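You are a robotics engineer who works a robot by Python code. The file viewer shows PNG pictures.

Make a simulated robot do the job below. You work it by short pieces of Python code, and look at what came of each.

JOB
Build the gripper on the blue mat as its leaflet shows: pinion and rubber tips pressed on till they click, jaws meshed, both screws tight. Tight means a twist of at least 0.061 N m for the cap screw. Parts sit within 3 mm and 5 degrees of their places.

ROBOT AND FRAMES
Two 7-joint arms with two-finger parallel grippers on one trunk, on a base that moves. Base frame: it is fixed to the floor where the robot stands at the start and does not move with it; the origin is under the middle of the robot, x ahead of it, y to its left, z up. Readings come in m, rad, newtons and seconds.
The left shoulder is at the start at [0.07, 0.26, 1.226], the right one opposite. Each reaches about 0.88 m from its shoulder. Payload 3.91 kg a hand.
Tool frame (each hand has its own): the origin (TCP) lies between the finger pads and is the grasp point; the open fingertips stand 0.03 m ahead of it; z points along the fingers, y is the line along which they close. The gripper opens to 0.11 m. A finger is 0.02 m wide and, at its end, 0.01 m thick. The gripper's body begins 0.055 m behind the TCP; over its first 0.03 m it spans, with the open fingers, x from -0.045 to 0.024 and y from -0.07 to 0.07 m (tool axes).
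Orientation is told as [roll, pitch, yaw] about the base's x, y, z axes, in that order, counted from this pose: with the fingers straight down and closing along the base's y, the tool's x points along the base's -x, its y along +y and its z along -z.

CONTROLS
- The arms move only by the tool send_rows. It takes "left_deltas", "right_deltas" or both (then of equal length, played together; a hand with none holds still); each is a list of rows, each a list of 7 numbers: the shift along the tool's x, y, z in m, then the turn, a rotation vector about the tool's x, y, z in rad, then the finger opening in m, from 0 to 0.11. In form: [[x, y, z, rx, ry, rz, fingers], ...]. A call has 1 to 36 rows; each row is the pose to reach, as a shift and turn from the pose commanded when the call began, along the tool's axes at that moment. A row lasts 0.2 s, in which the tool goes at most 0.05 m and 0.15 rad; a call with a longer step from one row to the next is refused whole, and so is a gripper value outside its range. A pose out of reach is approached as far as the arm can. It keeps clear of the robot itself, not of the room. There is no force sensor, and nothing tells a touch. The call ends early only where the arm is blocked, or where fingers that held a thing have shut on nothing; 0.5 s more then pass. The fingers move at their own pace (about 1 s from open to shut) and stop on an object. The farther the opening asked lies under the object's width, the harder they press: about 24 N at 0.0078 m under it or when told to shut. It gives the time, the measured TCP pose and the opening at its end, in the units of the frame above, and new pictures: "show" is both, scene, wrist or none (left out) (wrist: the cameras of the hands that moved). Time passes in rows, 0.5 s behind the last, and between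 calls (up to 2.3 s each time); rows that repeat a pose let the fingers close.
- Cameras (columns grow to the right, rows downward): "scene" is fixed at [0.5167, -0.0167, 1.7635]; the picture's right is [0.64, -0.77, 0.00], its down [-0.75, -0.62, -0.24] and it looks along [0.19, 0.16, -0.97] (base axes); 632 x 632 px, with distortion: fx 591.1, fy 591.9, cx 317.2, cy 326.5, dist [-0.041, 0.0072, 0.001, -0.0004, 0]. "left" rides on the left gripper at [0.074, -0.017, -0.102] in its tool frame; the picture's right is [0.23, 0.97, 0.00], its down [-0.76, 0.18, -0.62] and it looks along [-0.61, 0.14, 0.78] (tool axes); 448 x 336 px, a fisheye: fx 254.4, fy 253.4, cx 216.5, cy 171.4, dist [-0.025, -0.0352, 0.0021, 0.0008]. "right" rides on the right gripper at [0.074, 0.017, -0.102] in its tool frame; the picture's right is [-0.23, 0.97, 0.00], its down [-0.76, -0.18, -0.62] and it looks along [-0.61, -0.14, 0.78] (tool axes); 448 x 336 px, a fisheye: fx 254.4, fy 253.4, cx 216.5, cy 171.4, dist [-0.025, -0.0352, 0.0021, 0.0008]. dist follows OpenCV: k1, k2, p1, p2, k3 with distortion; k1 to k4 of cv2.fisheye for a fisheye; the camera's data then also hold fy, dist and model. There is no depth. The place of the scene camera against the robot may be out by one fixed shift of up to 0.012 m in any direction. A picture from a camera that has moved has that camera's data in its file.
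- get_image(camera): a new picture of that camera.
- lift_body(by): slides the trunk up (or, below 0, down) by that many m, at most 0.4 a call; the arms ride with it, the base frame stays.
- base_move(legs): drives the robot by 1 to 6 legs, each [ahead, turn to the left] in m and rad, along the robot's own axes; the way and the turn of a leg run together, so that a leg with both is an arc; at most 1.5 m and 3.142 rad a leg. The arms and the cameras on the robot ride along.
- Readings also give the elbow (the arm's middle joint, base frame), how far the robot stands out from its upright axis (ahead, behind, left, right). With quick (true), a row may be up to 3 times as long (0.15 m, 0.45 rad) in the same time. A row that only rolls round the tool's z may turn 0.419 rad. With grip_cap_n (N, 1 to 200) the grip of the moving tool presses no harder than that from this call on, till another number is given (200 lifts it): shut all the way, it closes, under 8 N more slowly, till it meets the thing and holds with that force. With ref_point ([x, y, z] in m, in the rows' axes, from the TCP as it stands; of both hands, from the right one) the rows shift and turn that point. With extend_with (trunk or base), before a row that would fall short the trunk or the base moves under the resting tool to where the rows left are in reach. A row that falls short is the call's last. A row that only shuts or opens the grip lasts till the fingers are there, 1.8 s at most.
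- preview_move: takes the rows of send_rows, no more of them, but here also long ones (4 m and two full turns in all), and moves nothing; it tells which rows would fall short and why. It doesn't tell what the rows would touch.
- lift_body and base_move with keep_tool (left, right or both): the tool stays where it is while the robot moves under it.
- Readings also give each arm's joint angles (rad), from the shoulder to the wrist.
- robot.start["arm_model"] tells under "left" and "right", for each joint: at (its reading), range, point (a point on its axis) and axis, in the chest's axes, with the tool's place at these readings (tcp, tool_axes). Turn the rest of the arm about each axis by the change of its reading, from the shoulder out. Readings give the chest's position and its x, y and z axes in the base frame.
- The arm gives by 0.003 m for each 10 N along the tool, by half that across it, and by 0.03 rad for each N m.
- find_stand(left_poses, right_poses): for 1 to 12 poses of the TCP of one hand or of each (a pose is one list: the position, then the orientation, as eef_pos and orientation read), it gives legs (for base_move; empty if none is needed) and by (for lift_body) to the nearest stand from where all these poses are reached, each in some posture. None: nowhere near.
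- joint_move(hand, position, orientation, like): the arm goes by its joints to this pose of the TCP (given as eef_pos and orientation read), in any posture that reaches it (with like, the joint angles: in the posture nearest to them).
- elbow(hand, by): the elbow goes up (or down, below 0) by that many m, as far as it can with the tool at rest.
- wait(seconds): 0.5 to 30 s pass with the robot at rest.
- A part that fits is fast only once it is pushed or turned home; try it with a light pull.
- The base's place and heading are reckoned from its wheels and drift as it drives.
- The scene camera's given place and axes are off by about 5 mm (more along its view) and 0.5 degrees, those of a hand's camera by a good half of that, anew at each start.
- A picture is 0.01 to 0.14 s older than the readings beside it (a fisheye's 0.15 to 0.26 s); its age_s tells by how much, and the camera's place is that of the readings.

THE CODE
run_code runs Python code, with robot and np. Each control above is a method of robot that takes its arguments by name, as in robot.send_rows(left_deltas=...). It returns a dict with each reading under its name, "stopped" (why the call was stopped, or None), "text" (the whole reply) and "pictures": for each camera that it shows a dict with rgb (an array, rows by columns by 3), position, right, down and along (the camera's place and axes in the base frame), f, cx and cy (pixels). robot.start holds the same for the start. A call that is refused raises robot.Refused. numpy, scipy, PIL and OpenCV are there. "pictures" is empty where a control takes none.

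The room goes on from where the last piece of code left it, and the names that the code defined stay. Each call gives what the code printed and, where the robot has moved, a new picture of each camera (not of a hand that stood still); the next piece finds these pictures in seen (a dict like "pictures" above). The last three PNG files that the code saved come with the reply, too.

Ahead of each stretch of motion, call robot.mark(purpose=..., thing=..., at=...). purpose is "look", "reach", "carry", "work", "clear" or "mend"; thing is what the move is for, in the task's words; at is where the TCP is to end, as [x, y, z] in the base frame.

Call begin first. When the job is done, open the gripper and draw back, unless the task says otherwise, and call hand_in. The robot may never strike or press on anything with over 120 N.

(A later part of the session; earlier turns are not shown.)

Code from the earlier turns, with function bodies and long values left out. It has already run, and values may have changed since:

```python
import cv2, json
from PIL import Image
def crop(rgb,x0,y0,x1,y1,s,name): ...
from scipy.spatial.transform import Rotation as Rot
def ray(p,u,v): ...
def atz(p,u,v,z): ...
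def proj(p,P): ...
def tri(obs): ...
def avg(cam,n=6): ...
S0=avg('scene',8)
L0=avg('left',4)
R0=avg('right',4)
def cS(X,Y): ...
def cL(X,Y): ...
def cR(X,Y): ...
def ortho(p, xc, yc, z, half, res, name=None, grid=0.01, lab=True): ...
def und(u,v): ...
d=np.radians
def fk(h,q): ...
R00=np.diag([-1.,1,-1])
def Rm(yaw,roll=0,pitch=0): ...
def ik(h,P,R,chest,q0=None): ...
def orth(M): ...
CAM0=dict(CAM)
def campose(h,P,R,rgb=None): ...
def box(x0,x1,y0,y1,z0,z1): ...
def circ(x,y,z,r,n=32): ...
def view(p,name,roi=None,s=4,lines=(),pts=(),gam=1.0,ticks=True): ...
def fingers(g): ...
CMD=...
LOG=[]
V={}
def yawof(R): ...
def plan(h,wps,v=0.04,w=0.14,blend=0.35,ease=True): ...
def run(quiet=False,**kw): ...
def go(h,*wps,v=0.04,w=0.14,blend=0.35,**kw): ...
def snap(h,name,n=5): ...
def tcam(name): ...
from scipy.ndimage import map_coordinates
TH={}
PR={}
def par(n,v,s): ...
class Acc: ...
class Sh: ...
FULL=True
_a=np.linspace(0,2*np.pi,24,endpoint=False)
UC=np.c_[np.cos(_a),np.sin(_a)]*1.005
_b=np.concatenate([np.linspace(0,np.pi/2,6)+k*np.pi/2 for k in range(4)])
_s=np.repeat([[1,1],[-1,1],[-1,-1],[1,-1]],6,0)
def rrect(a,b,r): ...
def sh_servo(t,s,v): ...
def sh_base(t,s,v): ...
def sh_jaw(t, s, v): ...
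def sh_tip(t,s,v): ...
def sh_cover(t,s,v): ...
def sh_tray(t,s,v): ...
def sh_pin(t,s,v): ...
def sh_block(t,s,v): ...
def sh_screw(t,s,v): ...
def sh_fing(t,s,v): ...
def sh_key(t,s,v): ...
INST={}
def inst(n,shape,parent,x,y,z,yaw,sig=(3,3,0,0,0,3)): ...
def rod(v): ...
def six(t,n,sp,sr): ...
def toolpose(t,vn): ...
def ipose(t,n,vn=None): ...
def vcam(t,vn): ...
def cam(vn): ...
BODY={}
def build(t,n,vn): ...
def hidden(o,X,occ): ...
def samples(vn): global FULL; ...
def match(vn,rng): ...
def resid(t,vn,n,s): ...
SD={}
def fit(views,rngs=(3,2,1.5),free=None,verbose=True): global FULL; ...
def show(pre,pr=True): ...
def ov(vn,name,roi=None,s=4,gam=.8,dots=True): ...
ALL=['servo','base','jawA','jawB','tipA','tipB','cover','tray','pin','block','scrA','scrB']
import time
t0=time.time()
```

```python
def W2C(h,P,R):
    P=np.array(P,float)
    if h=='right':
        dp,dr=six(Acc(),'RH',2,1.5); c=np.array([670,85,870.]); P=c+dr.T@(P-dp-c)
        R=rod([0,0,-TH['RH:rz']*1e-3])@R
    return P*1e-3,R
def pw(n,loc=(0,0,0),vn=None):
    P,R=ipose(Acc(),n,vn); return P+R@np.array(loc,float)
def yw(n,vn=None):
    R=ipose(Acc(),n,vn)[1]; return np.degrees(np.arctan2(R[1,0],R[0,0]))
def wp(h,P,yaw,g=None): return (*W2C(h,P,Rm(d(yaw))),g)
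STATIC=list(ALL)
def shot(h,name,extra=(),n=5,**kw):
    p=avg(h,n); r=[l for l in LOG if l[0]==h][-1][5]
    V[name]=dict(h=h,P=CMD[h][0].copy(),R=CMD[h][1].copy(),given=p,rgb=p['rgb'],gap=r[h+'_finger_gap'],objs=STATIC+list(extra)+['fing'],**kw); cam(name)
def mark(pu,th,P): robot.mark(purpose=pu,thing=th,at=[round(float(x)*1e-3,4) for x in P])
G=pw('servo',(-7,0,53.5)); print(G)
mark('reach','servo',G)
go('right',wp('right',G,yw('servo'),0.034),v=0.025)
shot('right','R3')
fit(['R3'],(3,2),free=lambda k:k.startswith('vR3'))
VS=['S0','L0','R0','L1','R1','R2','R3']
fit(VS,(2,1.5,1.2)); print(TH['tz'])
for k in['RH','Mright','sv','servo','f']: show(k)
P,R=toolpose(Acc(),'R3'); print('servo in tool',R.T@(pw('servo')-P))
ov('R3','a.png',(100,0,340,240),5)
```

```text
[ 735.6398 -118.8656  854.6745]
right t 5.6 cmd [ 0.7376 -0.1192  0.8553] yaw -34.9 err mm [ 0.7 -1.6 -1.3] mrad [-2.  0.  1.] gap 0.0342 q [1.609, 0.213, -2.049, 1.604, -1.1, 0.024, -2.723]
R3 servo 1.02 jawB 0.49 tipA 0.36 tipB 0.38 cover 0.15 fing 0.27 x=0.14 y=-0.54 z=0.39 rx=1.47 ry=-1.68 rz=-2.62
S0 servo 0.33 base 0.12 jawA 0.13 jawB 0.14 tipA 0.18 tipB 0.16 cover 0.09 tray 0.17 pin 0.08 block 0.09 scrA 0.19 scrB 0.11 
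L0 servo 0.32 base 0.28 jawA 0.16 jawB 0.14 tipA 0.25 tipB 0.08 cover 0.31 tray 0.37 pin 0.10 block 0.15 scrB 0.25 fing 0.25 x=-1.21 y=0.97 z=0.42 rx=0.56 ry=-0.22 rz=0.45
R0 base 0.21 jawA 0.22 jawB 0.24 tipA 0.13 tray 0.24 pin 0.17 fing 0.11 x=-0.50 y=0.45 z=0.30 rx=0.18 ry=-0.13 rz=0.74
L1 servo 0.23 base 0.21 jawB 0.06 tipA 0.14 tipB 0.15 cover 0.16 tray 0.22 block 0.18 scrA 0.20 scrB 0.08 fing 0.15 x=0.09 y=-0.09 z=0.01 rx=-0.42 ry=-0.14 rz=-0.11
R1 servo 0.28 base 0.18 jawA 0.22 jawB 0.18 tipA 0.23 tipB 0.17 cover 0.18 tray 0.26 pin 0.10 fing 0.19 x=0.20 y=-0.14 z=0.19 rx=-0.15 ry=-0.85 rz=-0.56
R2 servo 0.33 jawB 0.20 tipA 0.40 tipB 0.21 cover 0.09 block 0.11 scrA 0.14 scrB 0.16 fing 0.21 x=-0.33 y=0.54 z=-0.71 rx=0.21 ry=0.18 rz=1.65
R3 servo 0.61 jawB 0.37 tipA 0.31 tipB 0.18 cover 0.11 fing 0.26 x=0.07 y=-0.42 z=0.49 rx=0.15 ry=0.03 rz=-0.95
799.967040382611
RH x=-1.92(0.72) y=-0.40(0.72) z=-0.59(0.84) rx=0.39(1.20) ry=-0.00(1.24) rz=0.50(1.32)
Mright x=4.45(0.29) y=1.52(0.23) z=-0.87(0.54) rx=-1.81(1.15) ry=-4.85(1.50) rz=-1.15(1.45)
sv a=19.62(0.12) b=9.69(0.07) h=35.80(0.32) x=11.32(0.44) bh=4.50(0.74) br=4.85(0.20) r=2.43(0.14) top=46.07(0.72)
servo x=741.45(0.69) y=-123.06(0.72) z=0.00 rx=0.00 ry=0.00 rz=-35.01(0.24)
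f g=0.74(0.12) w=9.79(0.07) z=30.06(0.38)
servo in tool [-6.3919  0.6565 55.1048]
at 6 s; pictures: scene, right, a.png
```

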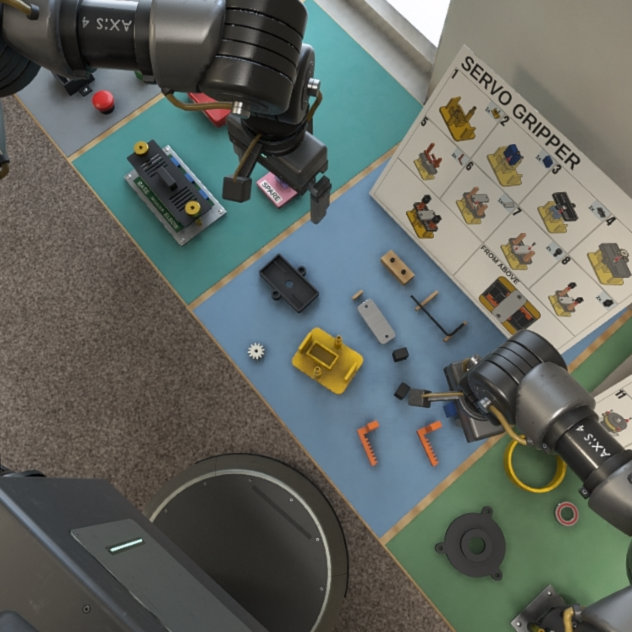

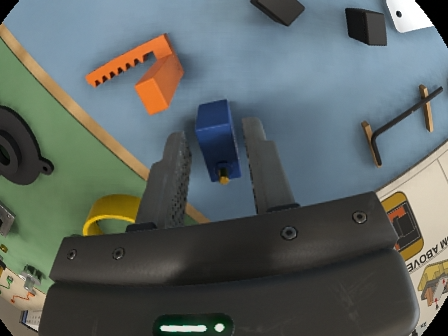

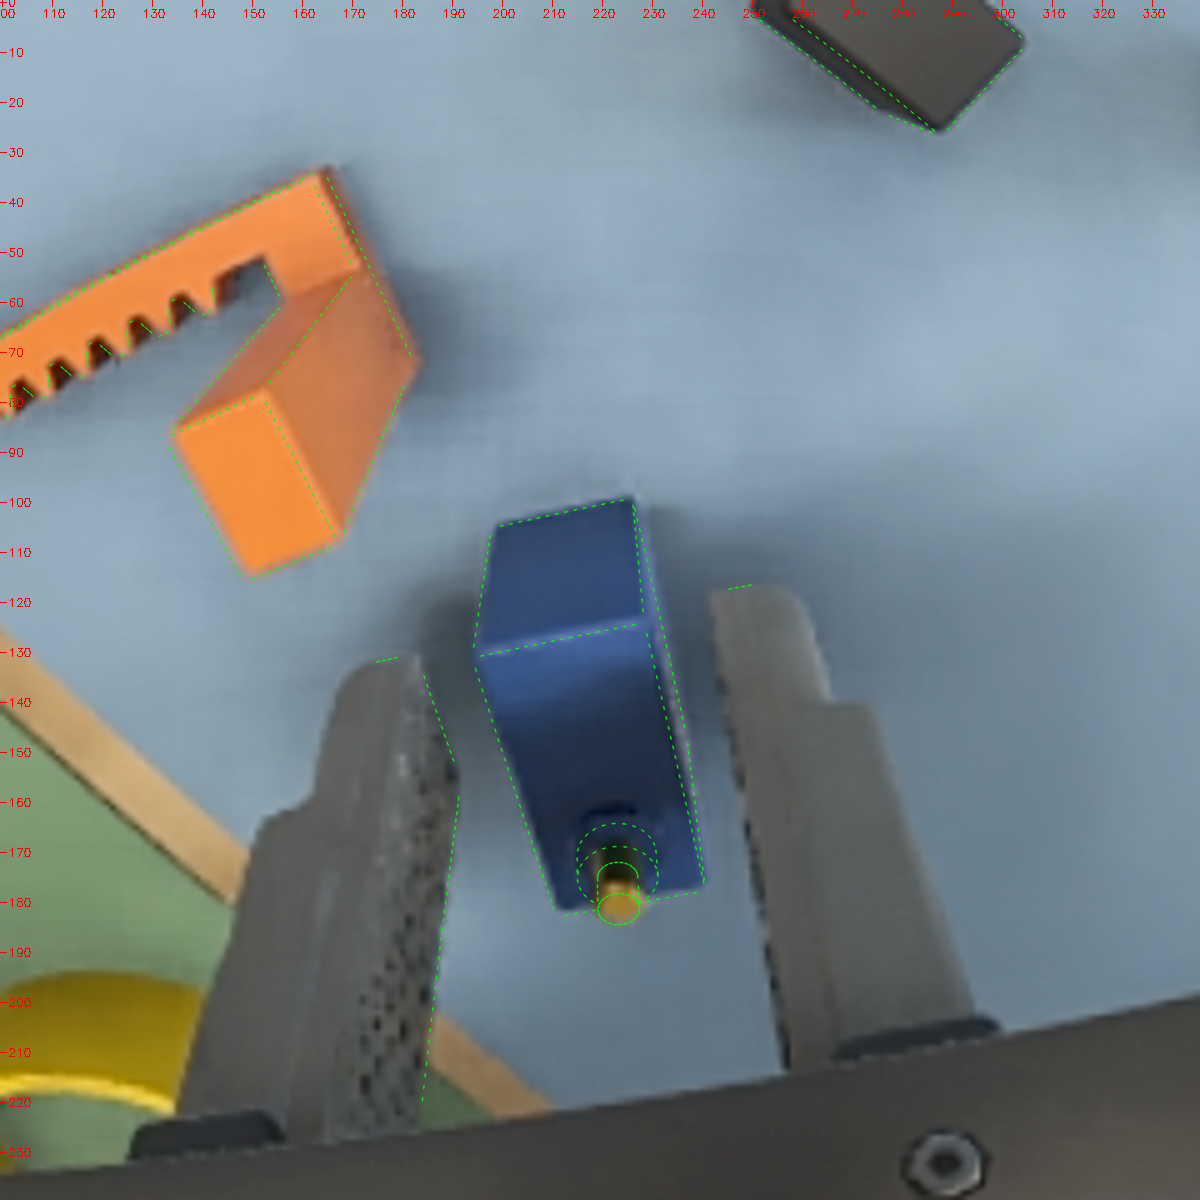

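```python
par('sv.x',10,.3);par('sv.top',48,1);par('sv.bh',2.5,1);par('sv.br',5.5,.5)
def grip(h,g,**kw): return run(**{h:[(CMD[h][0],CMD[h][1],g)]},**kw)
def hold(n,vn,new,sig=(.4,.2,.4,.4,.6,.4),center=True):
    P,R=toolpose(Acc(),vn); Po,Ro=ipose(Acc(),n); l=R.T@(Po-P); M=R00@R.T@Ro; a=np.degrees(np.arctan2(M[1,0],M[0,0]))
    inst(new,INST[n][0],'tool',l[0],0 if center else l[1],l[2],a,sig); STATIC.remove(n); print('held',l,a)
grip('right',0.0)
hold('servo','R3','servoH'); par('servoH:rz',0,.3)
T=pw('base',(-10-6.4,0,55+31))
mark('carry','servo',T-[0,0,26])
go('right',wp('right',G+[0,0,80],-36),wp('right',T+[0,0,50],yw('base')),wp('right',T,yw('base')),v=0.04)
shot('right','R4',['servoH'])
fit(['R4'],(3,2),free=lambda k:k.startswith('vR4') or k.startswith('servoH'))
VS+=['R4']; fit(VS,(2,1.5,1.2)); print(TH['tz'],TH['post'])
for k in['RH','Mright','sv','b','base','servoH']: show(k)
ov('R4','a.png',(100,20,340,240),5)
```

```text
right t 6.3 cmd [ 0.7376 -0.1192  0.8553] yaw -34.9 err mm [ 0.2 -1.2 -1.7] mrad [-3.  1.  1.] gap 0.0191 q [1.609, 0.215, -2.051, 1.606, -1.1, 0.023, -2.721]
held [-6.3919  0.6565 55.1048] -0.03940891193066726
right t 9.0 cmd [0.6692 0.1054 0.8866] yaw -84.1 err mm [ 1.6 -2.6  1.5] mrad [ 1. -2.  0.] gap 0.0191 q [1.642, -0.316, -1.963, 1.361, -1.175, 0.148, -1.557]
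R4 base 0.90 tipB 1.46 cover 0.55 tray 0.86 pin 0.59 block 0.68 scrA 0.39 scrB 0.29 servoH 0.62 fing 0.23 x=0.64 y=-0.65 z=-0.68 rx=-0.61 ry=-1.86 rz=0.15
S0 servo 0.23 base 0.14 jawA 0.13 jawB 0.13 tipA 0.25 tipB 0.15 cover 0.10 tray 0.14 pin 0.19 block 0.12 scrA 0.14 scrB 0.18 
L0 servo 0.33 base 0.29 jawA 0.17 jawB 0.15 tipA 0.25 tipB 0.08 cover 0.27 tray 0.37 pin 0.18 block 0.15 scrB 0.14 fing 0.26 x=-1.88 y=0.32 z=0.96 rx=1.34 ry=0.04 rz=1.54
R0 base 0.21 jawA 0.21 jawB 0.28 tipA 0.06 tray 0.24 pin 0.19 fing 0.13 x=-0.88 y=-0.15 z=0.50 rx=-0.14 ry=-0.00 rz=0.70
L1 servo 0.19 base 0.23 jawB 0.04 tipA 0.12 tipB 0.16 cover 0.15 tray 0.26 block 0.20 scrA 0.16 scrB 0.10 fing 0.17 x=0.09 y=-0.03 z=0.04 rx=-0.43 ry=-0.13 rz=-0.10
R1 servo 0.24 base 0.19 jawA 0.22 jawB 0.20 tipA 0.19 tipB 0.20 cover 0.16 tray 0.27 pin 0.12 fing 0.20 x=0.05 y=-0.31 z=0.35 rx=-0.30 ry=-0.54 rz=-0.83
R2 servo 0.34 jawB 0.19 tipA 0.31 tipB 0.20 cover 0.11 block 0.13 scrB 0.16 fing 0.23 x=-0.53 y=0.82 z=-0.85 rx=0.37 ry=0.40 rz=1.27
R3 servo 0.46 jawB 0.22 tipA 0.31 tipB 0.18 cover 0.09 fing 0.27 x=-0.17 y=-0.37 z=0.83 rx=0.21 ry=0.27 rz=0.21
R4 base 0.42 tipB 0.99 cover 0.40 tray 0.14 pin 0.11 block 0.38 scrA 0.31 scrB 0.33 servoH 0.34 fing 0.19 x=0.61 y=-0.18 z=-0.38 rx=-0.16 ry=-0.49 rz=0.32
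798.6434662757413 30.22344419165704
RH x=-1.56(0.62) y=-1.15(0.59) z=-1.32(0.77) rx=-0.77(1.10) ry=-0.06(1.15) rz=0.00(1.28)
Mright x=4.46(0.24) y=1.15(0.18) z=-0.79(0.42) rx=-3.42(0.98) ry=-4.14(1.37) rz=-3.16(1.16)
sv a=19.70(0.10) b=9.82(0.05) h=35.98(0.26) x=9.93(0.19) bh=2.31(0.33) br=5.77(0.14) r=2.48(0.09) top=48.10(0.36)
b t=5.23(0.40) a=50.44(0.14) b=38.11(0.13) r=10.46(0.51) pc=-10.32(0.18) pa=20.61(0.19) pb=10.47(0.13) pw=3.02(0.15) ph=25.12(0.52) H=42.98(0.32) w0=41.38(0.14) w1=46.30(0.15) wb=16.06(0.17) r1=6.26(0.15) r2=4.24(0.24) top=59.20(0.53) r3=1.94(0.28)
base x=668.62(0.58) y=88.43(0.50) z=0.00 rx=0.00 ry=0.00 rz=-83.82(0.16)
servoH x=-5.97(0.23) y=-0.25(0.13) z=54.80(0.34) rx=-0.27(0.21) ry=1.21(0.30) rz=0.18(0.22)
at 9 s; pictures: scene, right, a.png
```

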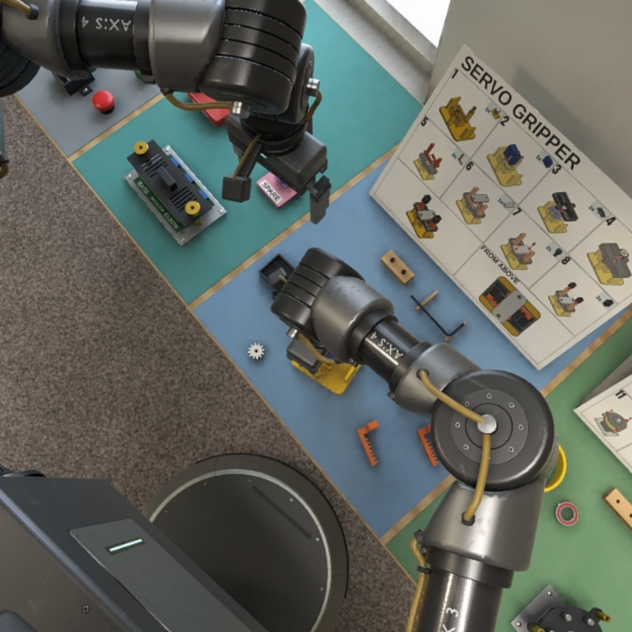

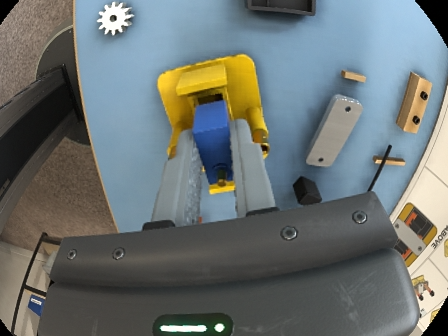

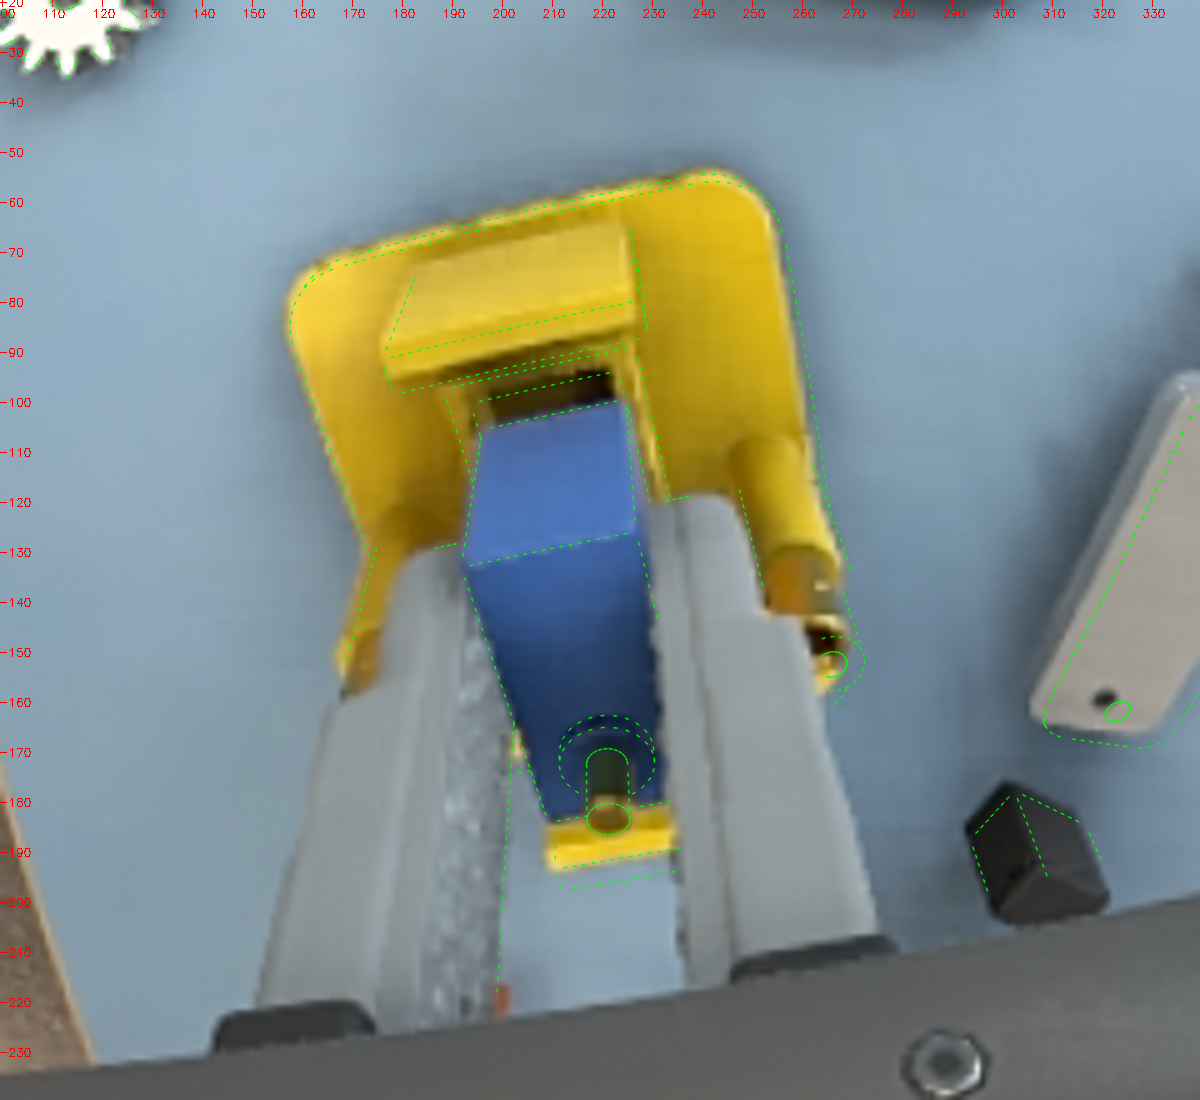

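```python
def setsig(vn,sp,sr):
    for k in 'xyz': PR['v'+vn+':'+k][1]=sp; PR['v'+vn+':r'+k][1]=sr
def givenerr(vn):
    v=V[vn]; p=campose(v['h'],v['P'],v['R']); g=v['given']; M=lambda p:np.c_[p['right'],p['down'],p['along']]
    return ((g['position']-p['position'])*1e3).round(1),(Rot.from_matrix(M(g)@M(p).T).as_rotvec()*1e3).round(1)
for vn in('R1','R2','R3','R4'): print(vn,*givenerr(vn)); setsig(vn,1,3)
for l in LOG: print(l[5]['chest position'],l[5]['robot x, y, heading'],l[5]['trunk travel left (down, up)'])
fit(VS[:-1],(2,1.5,1.2),verbose=False)
setsig('R4',4,8)
for k in('x','y','z','rx','ry','rz'): TH['vR4:'+k]=0
TH['vR4:z']=2;TH['vR4:x']=1.5;TH['vR4:y']=-2
V['R4']['objs'].remove('cover')
fit(['R4'],(4,3,2,1.5),free=lambda k:k.startswith('vR4') or k.startswith('servoH'))
setsig('R4',1,3)
fit(VS,(2,1.5,1.2)); print(TH['tz'],TH['post'])
for k in['RH','Mright','sv','b','base','servoH']: show(k)
ov('R4','a.png',(80,0,448,240),4)
```

```text
R1 [0.  0.7 1.8] [ 0.3  0.8 -1.9]
R2 [-1.1  0.9 -0.7] [ 2.7 -1.1  1.3]
R3 [ 0.7 -0.4 -3.2] [ 0.2  0.2 -0.4]
R4 [ 2.4 -2.9  2. ] [ 5.5 -1.6 -0.3]
[0.2209, -0.0002, 1.2252] [0.2212, 0.0009, -0.002] [-0.736, 0.204]
[0.2214, -0.0002, 1.2252] [0.2212, 0.0009, -0.002] [-0.736, 0.204]
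[0.2213, -0.0001, 1.2252] [0.2212, 0.0009, -0.002] [-0.736, 0.204]
[0.2211, 0.0003, 1.2255] [0.2212, 0.0009, -0.002] [-0.736, 0.204]
R4 base 0.36 jawA 0.57 tipB 0.07 tray 0.43 pin 0.38 block 0.14 scrA 0.34 scrB 0.27 servoH 0.38 fing 0.17 x=1.87 y=-1.01 z=3.16 rx=-2.99 ry=-1.89 rz=-0.98
S0 servo 0.23 base 0.14 jawA 0.13 jawB 0.13 tipA 0.24 tipB 0.15 cover 0.10 tray 0.13 pin 0.22 block 0.09 scrA 0.26 scrB 0.19 
L0 servo 0.26 base 0.27 jawA 0.19 jawB 0.17 tipA 0.26 tipB 0.09 cover 0.28 tray 0.35 pin 0.20 block 0.15 scrB 0.30 fing 0.26 x=-1.75 y=0.79 z=0.72 rx=0.47 ry=0.02 rz=1.19
R0 base 0.21 jawA 0.22 jawB 0.30 tipA 0.09 tray 0.25 pin 0.19 fing 0.14 x=-1.32 y=0.37 z=0.15 rx=-0.52 ry=0.38 rz=1.36
L1 servo 0.20 base 0.23 jawB 0.03 tipA 0.14 tipB 0.21 cover 0.15 tray 0.24 block 0.19 scrA 0.36 scrB 0.14 fing 0.17 x=0.09 y=-0.04 z=0.00 rx=-0.36 ry=-0.14 rz=-0.11
R1 servo 0.25 base 0.17 jawA 0.23 jawB 0.18 tipA 0.19 tipB 0.23 cover 0.16 tray 0.25 pin 0.14 fing 0.19 x=-0.23 y=0.15 z=0.04 rx=-1.61 ry=0.60 rz=-0.61
R2 servo 0.29 jawB 0.15 tipA 0.39 tipB 0.21 cover 0.10 block 0.11 scrA 0.25 scrB 0.14 fing 0.23 x=-0.89 y=0.64 z=-1.97 rx=0.86 ry=0.82 rz=2.46
R3 servo 0.28 jawB 0.15 tipA 0.58 tipB 0.18 cover 0.10 fing 0.27 x=-0.64 y=-0.67 z=-0.09 rx=1.06 ry=-0.13 rz=1.42
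R4 base 0.27 jawA 0.46 tipB 0.08 tray 0.13 pin 0.11 block 0.10 scrA 0.16 scrB 0.18 servoH 0.35 fing 0.18 x=1.55 y=-0.42 z=2.04 rx=-1.79 ry=-2.59 rz=0.27
798.6930174646111 30.40443981586092
RH x=-1.42(0.78) y=-1.02(0.78) z=0.11(0.90) rx=0.35(1.21) ry=-0.10(1.27) rz=0.21(1.33)
Mright x=4.18(0.29) y=1.43(0.24) z=-0.56(0.45) rx=-2.43(1.22) ry=-3.57(1.81) rz=-1.44(1.50)
sv a=19.81(0.09) b=9.87(0.05) h=35.62(0.23) x=9.90(0.18) bh=2.47(0.29) br=5.79(0.13) r=2.71(0.07) top=47.35(0.32)
b t=4.99(0.37) a=50.39(0.16) b=38.19(0.12) r=10.39(0.41) pc=-10.13(0.15) pa=20.31(0.17) pb=10.36(0.12) pw=3.43(0.13) ph=25.36(0.42) H=42.26(0.31) w0=41.43(0.13) w1=46.12(0.13) wb=16.09(0.11) r1=6.16(0.10) r2=4.21(0.14) top=57.97(0.43) r3=2.49(0.24)
base x=668.64(0.58) y=88.53(0.52) z=0.00 rx=0.00 ry=0.00 rz=-84.06(0.14)
servoH x=-6.12(0.24) y=-0.26(0.13) z=54.83(0.34) rx=-0.28(0.22) ry=1.41(0.30) rz=0.10(0.23)
at 9 s; pictures: a.png
```

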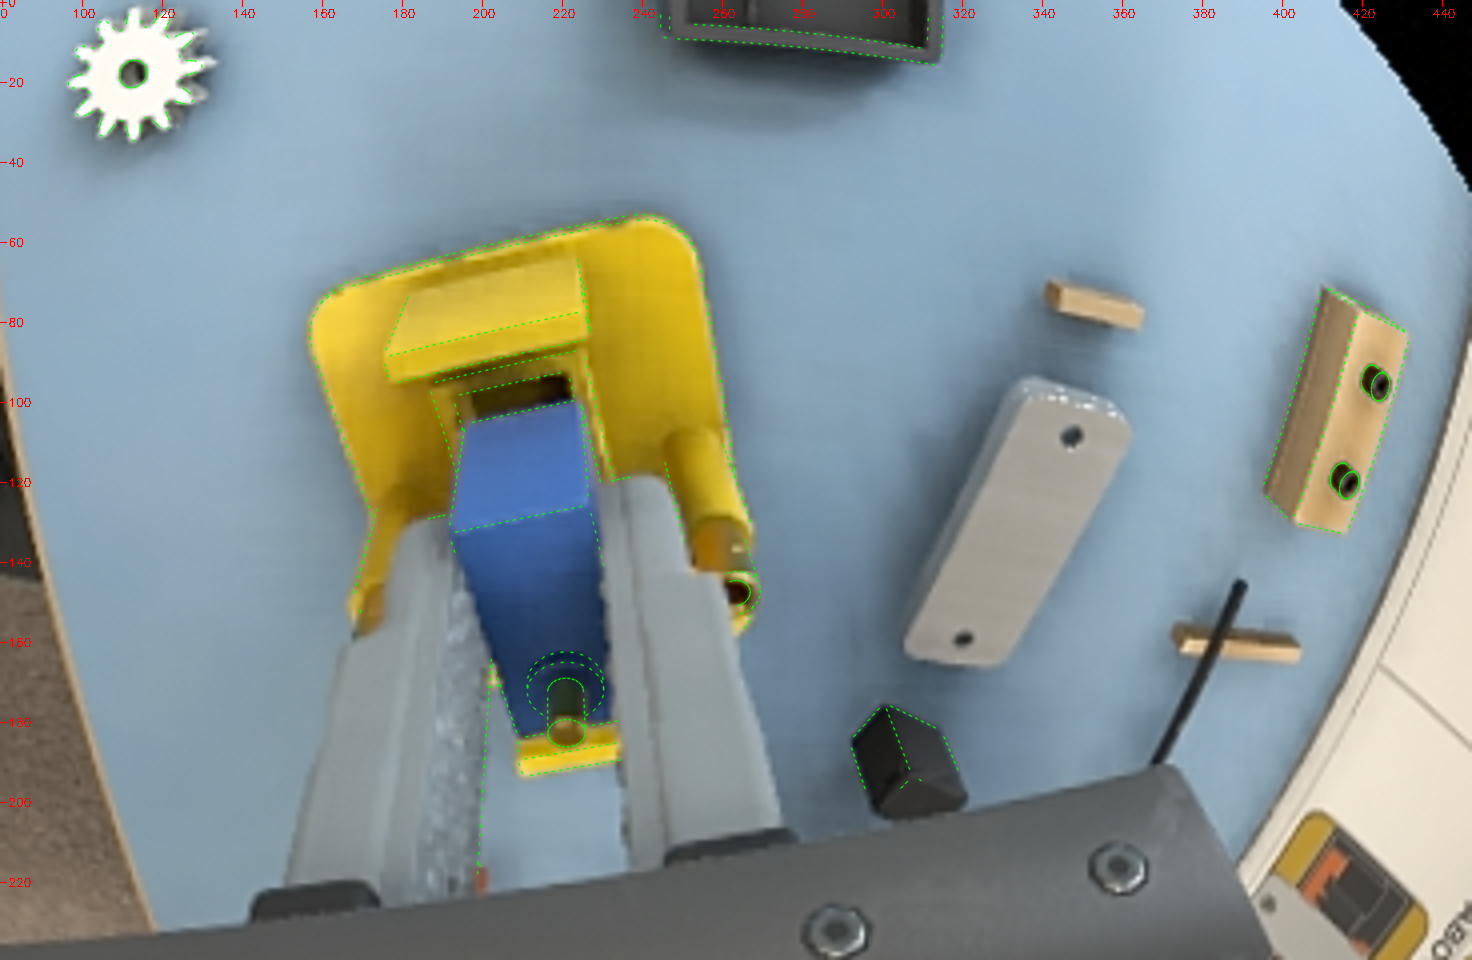

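```python
CH=np.array([0.2212,0,1.2252])
def fkerr(l):
    h=l[0]; p,R,_=fk(h,l[5][h+'_joint angles']); Z=rod([0,0,-0.003]); return (Z@p+CH-l[1])*1e3,Rot.from_matrix(Z@R@l[2].T).as_rotvec()*1e3
for l in LOG: print(((l[3]-l[1])*1e3).round(1),*[a.round(1) for a in fkerr(l)],l[5]['left_eef_pos'],l[5]['left_orientation'],l[5]['chest axes'][0])
def rel(n,ref,vn,loc=(0,0,0),pr=True):
    P,R=ipose(Acc(),ref,vn); Po,Ro=ipose(Acc(),n,vn); l=R.T@(Po+Ro@np.array(loc,float)-P); a=Rot.from_matrix(R.T@Ro).as_euler('ZYX',degrees=True)
    if pr: print(n,loc,'in',ref,l.round(2),'yaw,ry,rx',a.round(2))
    return l,a
rel('servoH','base','R4'); rel('servoH','base','R4',(10,0,47))
a=view(cam('R3'),None,(180,90,260,195),8); b=view(cam('R4'),None,(180,90,260,195),8); Image.fromarray(np.hstack([a,b])).save('a.png')
view(cam('R4'),'b.png',(290,60,440,180),9,gam=.9)
```

```text
[-1.8  0.7 -1.5] [-0.3  2.3 -0.9] [ 1.  -1.6  6.2] [0.7624, 0.2448, 1.0996] [0.0, -0.001, -0.007] [1.0, -0.0061, 0.0001]
[ 0.7 -1.6 -1.3] [ 1.   1.3 -1.8] [0.2 1.5 4.8] [0.7628, 0.2448, 1.0994] [0.0, -0.001, -0.007] [1.0, -0.006, -0.0003]
[ 0.2 -1.2 -1.7] [ 0.6 -0.2 -2.3] [-1.7  1.9  2.5] [0.7627, 0.2449, 1.0994] [0.0, -0.001, -0.007] [1.0, -0.006, -0.0002]
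[ 1.6 -2.6  1.5] [ 2.2 -1.8  2.1] [ 3.  -2.2  2.9] [0.7625, 0.2451, 1.0995] [0.0, -0.001, -0.007] [1.0, -0.0061, 0.0]
servoH (0, 0, 0) in base [-9.09  2.13 35.19] yaw,ry,rx [0.11 1.31 0.43]
servoH (10, 0, 47) in base [ 1.98  1.8  81.95] yaw,ry,rx [0.11 1.31 0.43]
at 9 s; pictures: a.png, b.png
```

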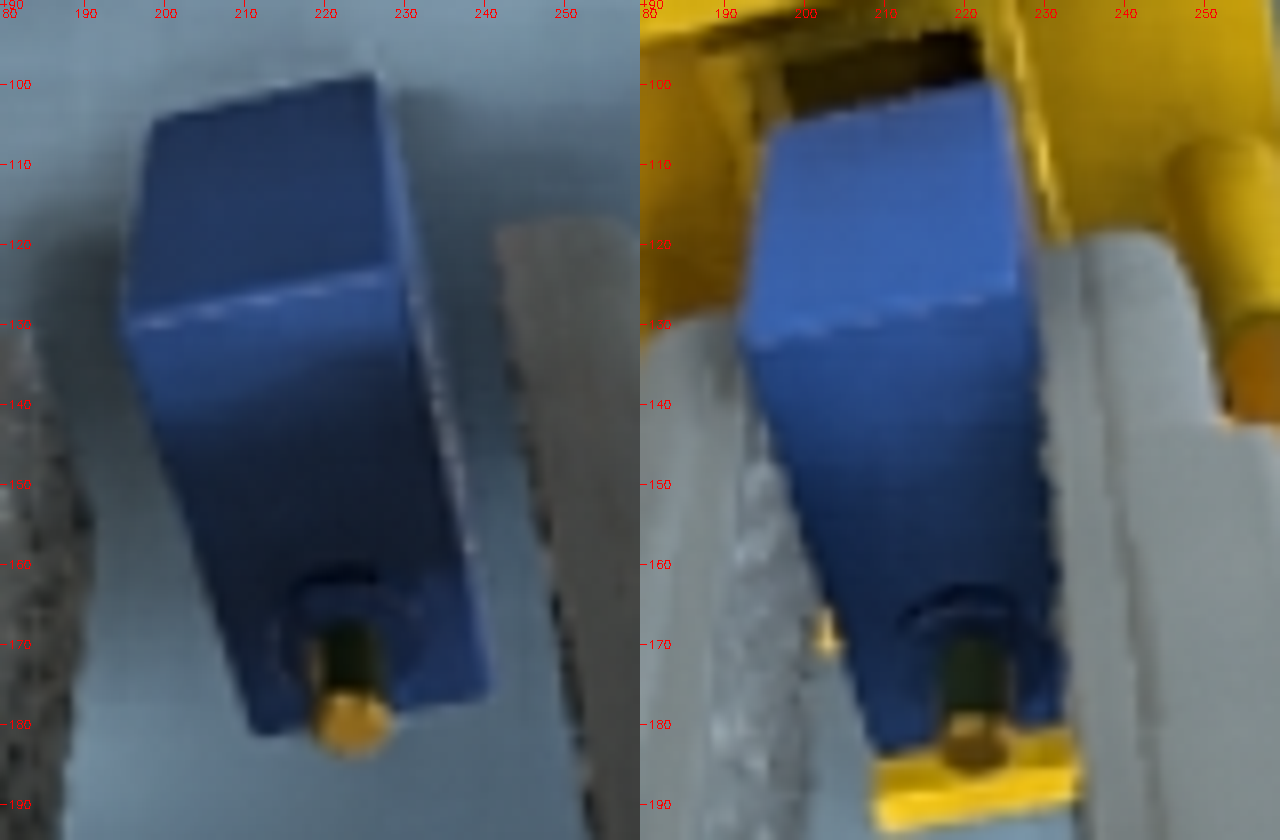

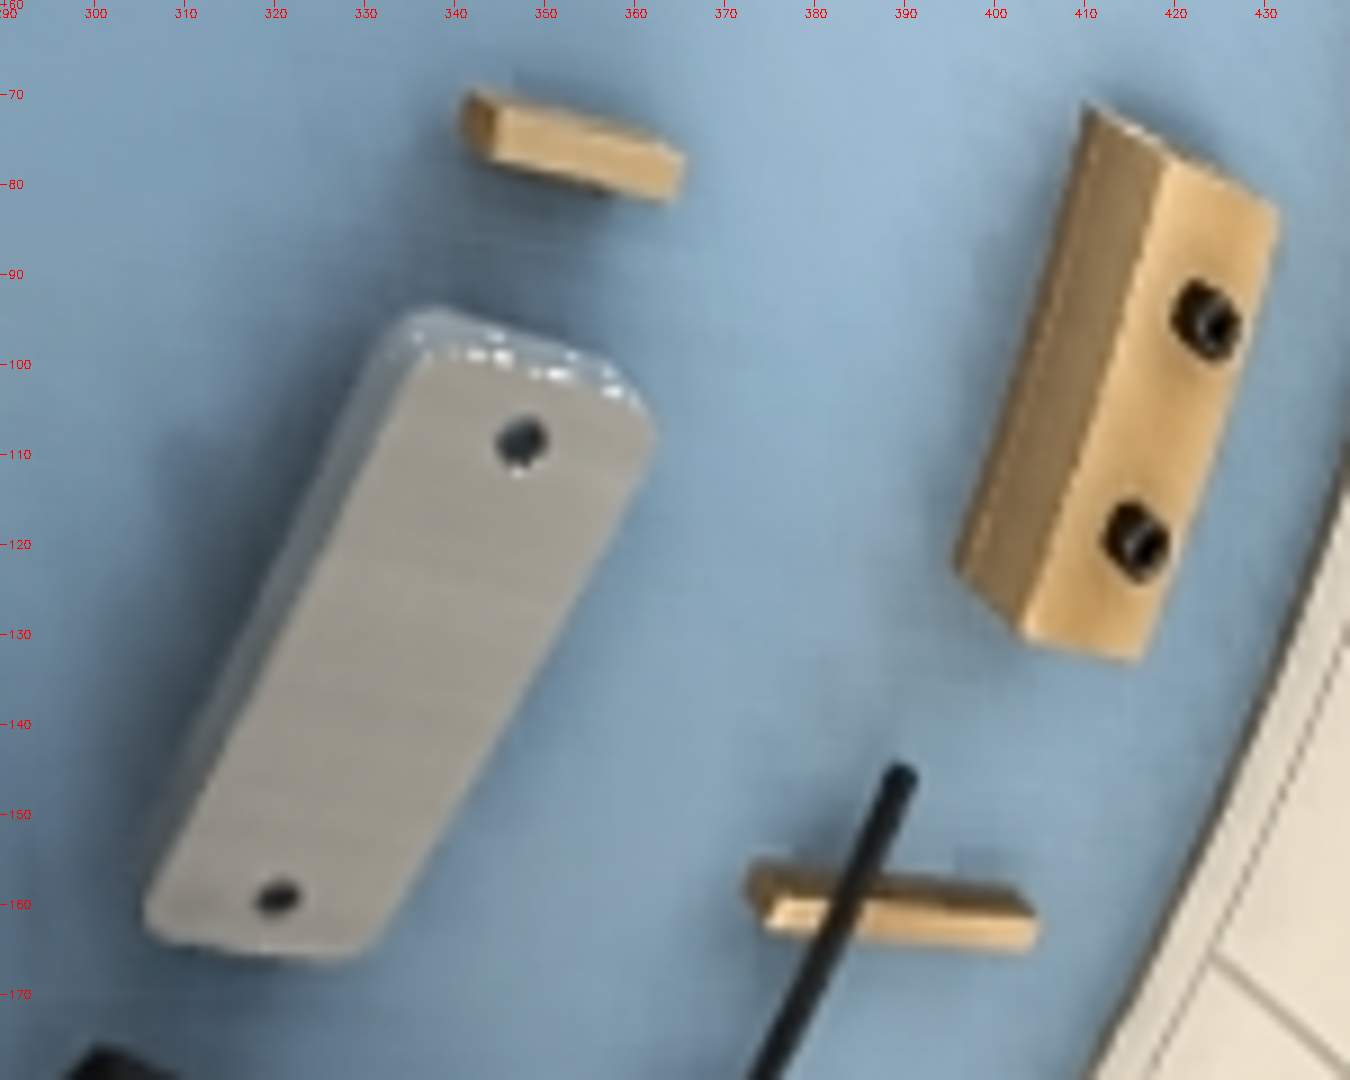

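```python
def prior(vn,sp=.7,sr=2):
    v=V[vn]; l=v['log']; e=(l[3]-l[1])*1e3; a=Rot.from_matrix(l[4]@l[2].T).as_rotvec()*1e3
    for i,k in enumerate('xyz'):
        PR['v'+vn+':'+k]=[e[i],sp]; PR['v'+vn+':r'+k]=[a[i],sr]
    return e,a
for vn,i in(('R2',0),('R3',1),('R4',3)): V[vn]['log']=LOG[i]; prior(vn)
for k in 'xyz': PR['RH:'+k][1]=1.0
setsig('L1',1,2)
def shot(h,name,extra=(),n=5,add=True,held=(),**kw):
    p=avg(h,n); l=[l for l in LOG if l[0]==h][-1]
    V[name]=dict(h=h,P=CMD[h][0].copy(),R=CMD[h][1].copy(),given=p,rgb=p['rgb'],gap=l[5][h+'_finger_gap'],objs=STATIC+list(extra)+['fing'],log=l,**kw); cam(name); prior(name)
    for k in('x','y','z','rx','ry','rz'): TH['v'+name+':'+k]=PR['v'+name+':'+k][0]
    fit([name],(3.5,2.5,1.5,1.2),free=lambda k:k.split(':')[0] in ['v'+name]+list(held))
    if add and name not in VS: VS.append(name)
def nudge(h,dl,dyaw=0,ref='base',g=None,**kw):
    R=ipose(Acc(),ref)[1]; return go(h,(CMD[h][0]+R@np.array(dl,float)*1e-3,rod([0,0,d(dyaw)])@CMD[h][1],g),**kw)
par('c.t',5,1.5);par('cover:z',6.5,3);par('cover:rx',9,3);V['R4']['objs'].append('cover')
nudge('right',(-1.1,-2.1,-7.5),v=0.005)
shot('right','R5',['servoH']); fit(VS,(2,1.5,1.2),verbose=False)
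for k in['vR2','vR3','vR4','vR5','RH','Mright','servoH','c','cover']: show(k)
rel('servoH','base','R4');rel('servoH','base','R5')
ov('R5','a.png',(140,40,290,200),7)
```

```text
right t 10.0 cmd [0.667  0.1063 0.8791] yaw -84.1 err mm [ 1.1 -1.2  0.4] mrad [ 1. -2.  2.] gap 0.0191 q [1.623, -0.328, -1.976, 1.347, -1.168, 0.138, -1.559]
R5 base 0.39 tipB 0.25 cover 0.38 tray 0.36 pin 0.33 block 0.12 scrA 0.22 scrB 0.10 servoH 0.31 fing 0.30 x=0.72 y=0.48 z=0.04 rx=1.57 ry=-0.23 rz=0.57
vR2 x=-0.93(0.38) y=-0.16(0.39) z=-2.19(0.39) rx=-0.11(1.43) ry=-0.72(1.48) rz=2.66(1.09)
vR3 x=-0.49(0.38) y=-1.56(0.38) z=-0.18(0.39) rx=0.24(1.41) ry=-0.08(1.45) rz=1.51(1.15)
vR4 x=1.83(0.37) y=-2.09(0.40) z=2.04(0.37) rx=0.97(1.43) ry=-2.64(1.23) rz=1.44(1.08)
vR5 x=0.91(0.37) y=-0.74(0.40) z=0.02(0.37) rx=0.25(1.43) ry=-0.66(1.20) rz=1.50(1.08)
RH x=-0.99(0.62) y=0.08(0.62) z=0.46(0.77) rx=0.01(1.14) ry=-0.10(1.16) rz=0.17(1.32)
Mright x=4.28(0.25) y=1.55(0.21) z=-0.26(0.42) rx=-2.07(1.08) ry=-5.07(1.55) rz=-0.69(1.34)
servoH x=-6.05(0.22) y=-0.25(0.12) z=54.72(0.33) rx=-0.19(0.19) ry=1.58(0.25) rz=0.04(0.19)
c t=6.59(0.18) a=15.30(0.14) b=38.23(0.13) r=6.56(0.35) hr=2.46(0.11)
cover x=771.40(0.62) y=67.82(0.59) z=5.93(0.29) rx=8.15(0.34) ry=-0.85(0.68) rz=-15.73(0.25)
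servoH (0, 0, 0) in base [-9.01  2.14 35.16] yaw,ry,rx [0.2  1.62 0.35]
servoH (0, 0, 0) in base [-11.52  -0.85  25.65] yaw,ry,rx [0.2  1.59 0.23]
at 10 s; pictures: scene, right, a.png
```

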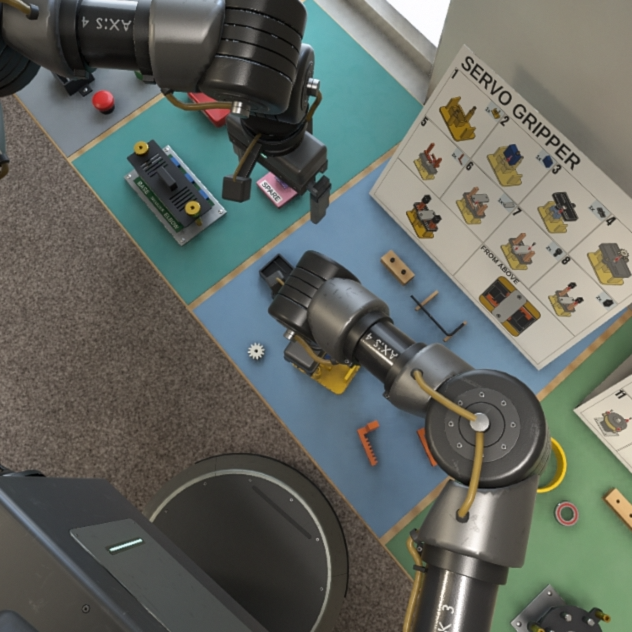

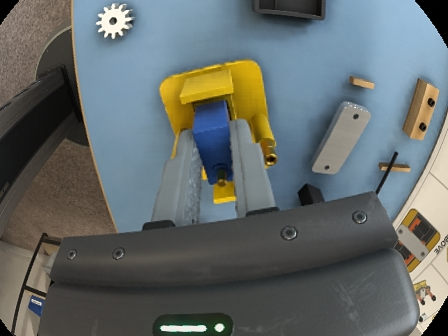

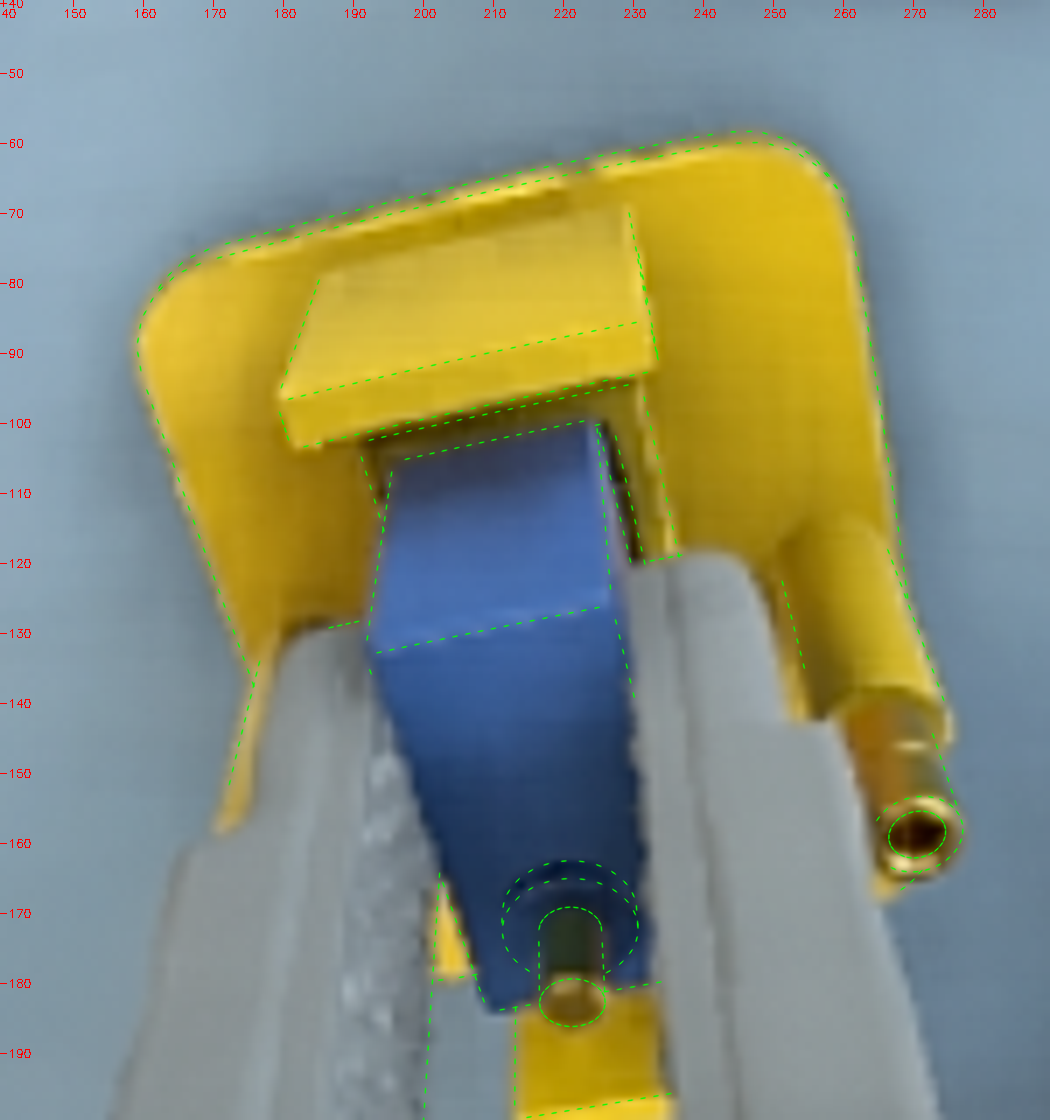

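```python
def steps(h,L,ref='base',g=None,**kw):
    R=ipose(Acc(),ref)[1]; P0,R0_,g0=CMD[h]
    return run(**{h:[(P0+R@np.array(l[:3],float)*1e-3,rod([0,0,d(l[3] if len(l)>3 else 0)])@R0_,g0 if g is None else g) for l in L]},**kw)
steps('right',[(1.3,.9,0),(1.3,.9,-1),(1.3,.9,-3),(1.2,.9,-7),(1.1,.9,-12),(1.1,.9,-17),(1.1,.9,-20),(1.1,.9,-21)])
inst('servoH2',sh_servo,'tool',TH['servoH:x'],TH['servoH:y'],TH['servoH:z'],0,(.6,.2,1,.4,1.5,.4))
shot('right','R6',['servoH2'],held=['servoH2'],add=False); show('servoH2')
rel('servoH2','base','R6')
ov('R6','a.png',(80,0,448,240),4)
```

```text
right t 11.7 cmd [0.668  0.1053 0.8581] yaw -84.1 err mm [0.4 0.7 1.2] mrad [-1. -2.  2.] gap 0.0191 q [1.585, -0.337, -2.007, 1.314, -1.145, 0.119, -1.578]
R6 base 0.27 cover 0.12 tray 0.15 pin 0.15 block 0.09 scrA 0.10 scrB 0.08 servoH2 0.33 fing 0.23 x=0.39 y=-0.13 z=0.41 rx=0.58 ry=-2.11 rz=1.54
servoH2 x=-6.29(0.42) y=-0.18(0.16) z=53.60(0.38) rx=0.31(0.25) ry=-0.75(0.42) rz=0.08(0.26)
servoH2 (0, 0, 0) in base [-10.86  -0.26   6.16] yaw,ry,rx [ 0.23 -0.73 -0.19]
at 12 s; pictures: scene, right, a.png
```

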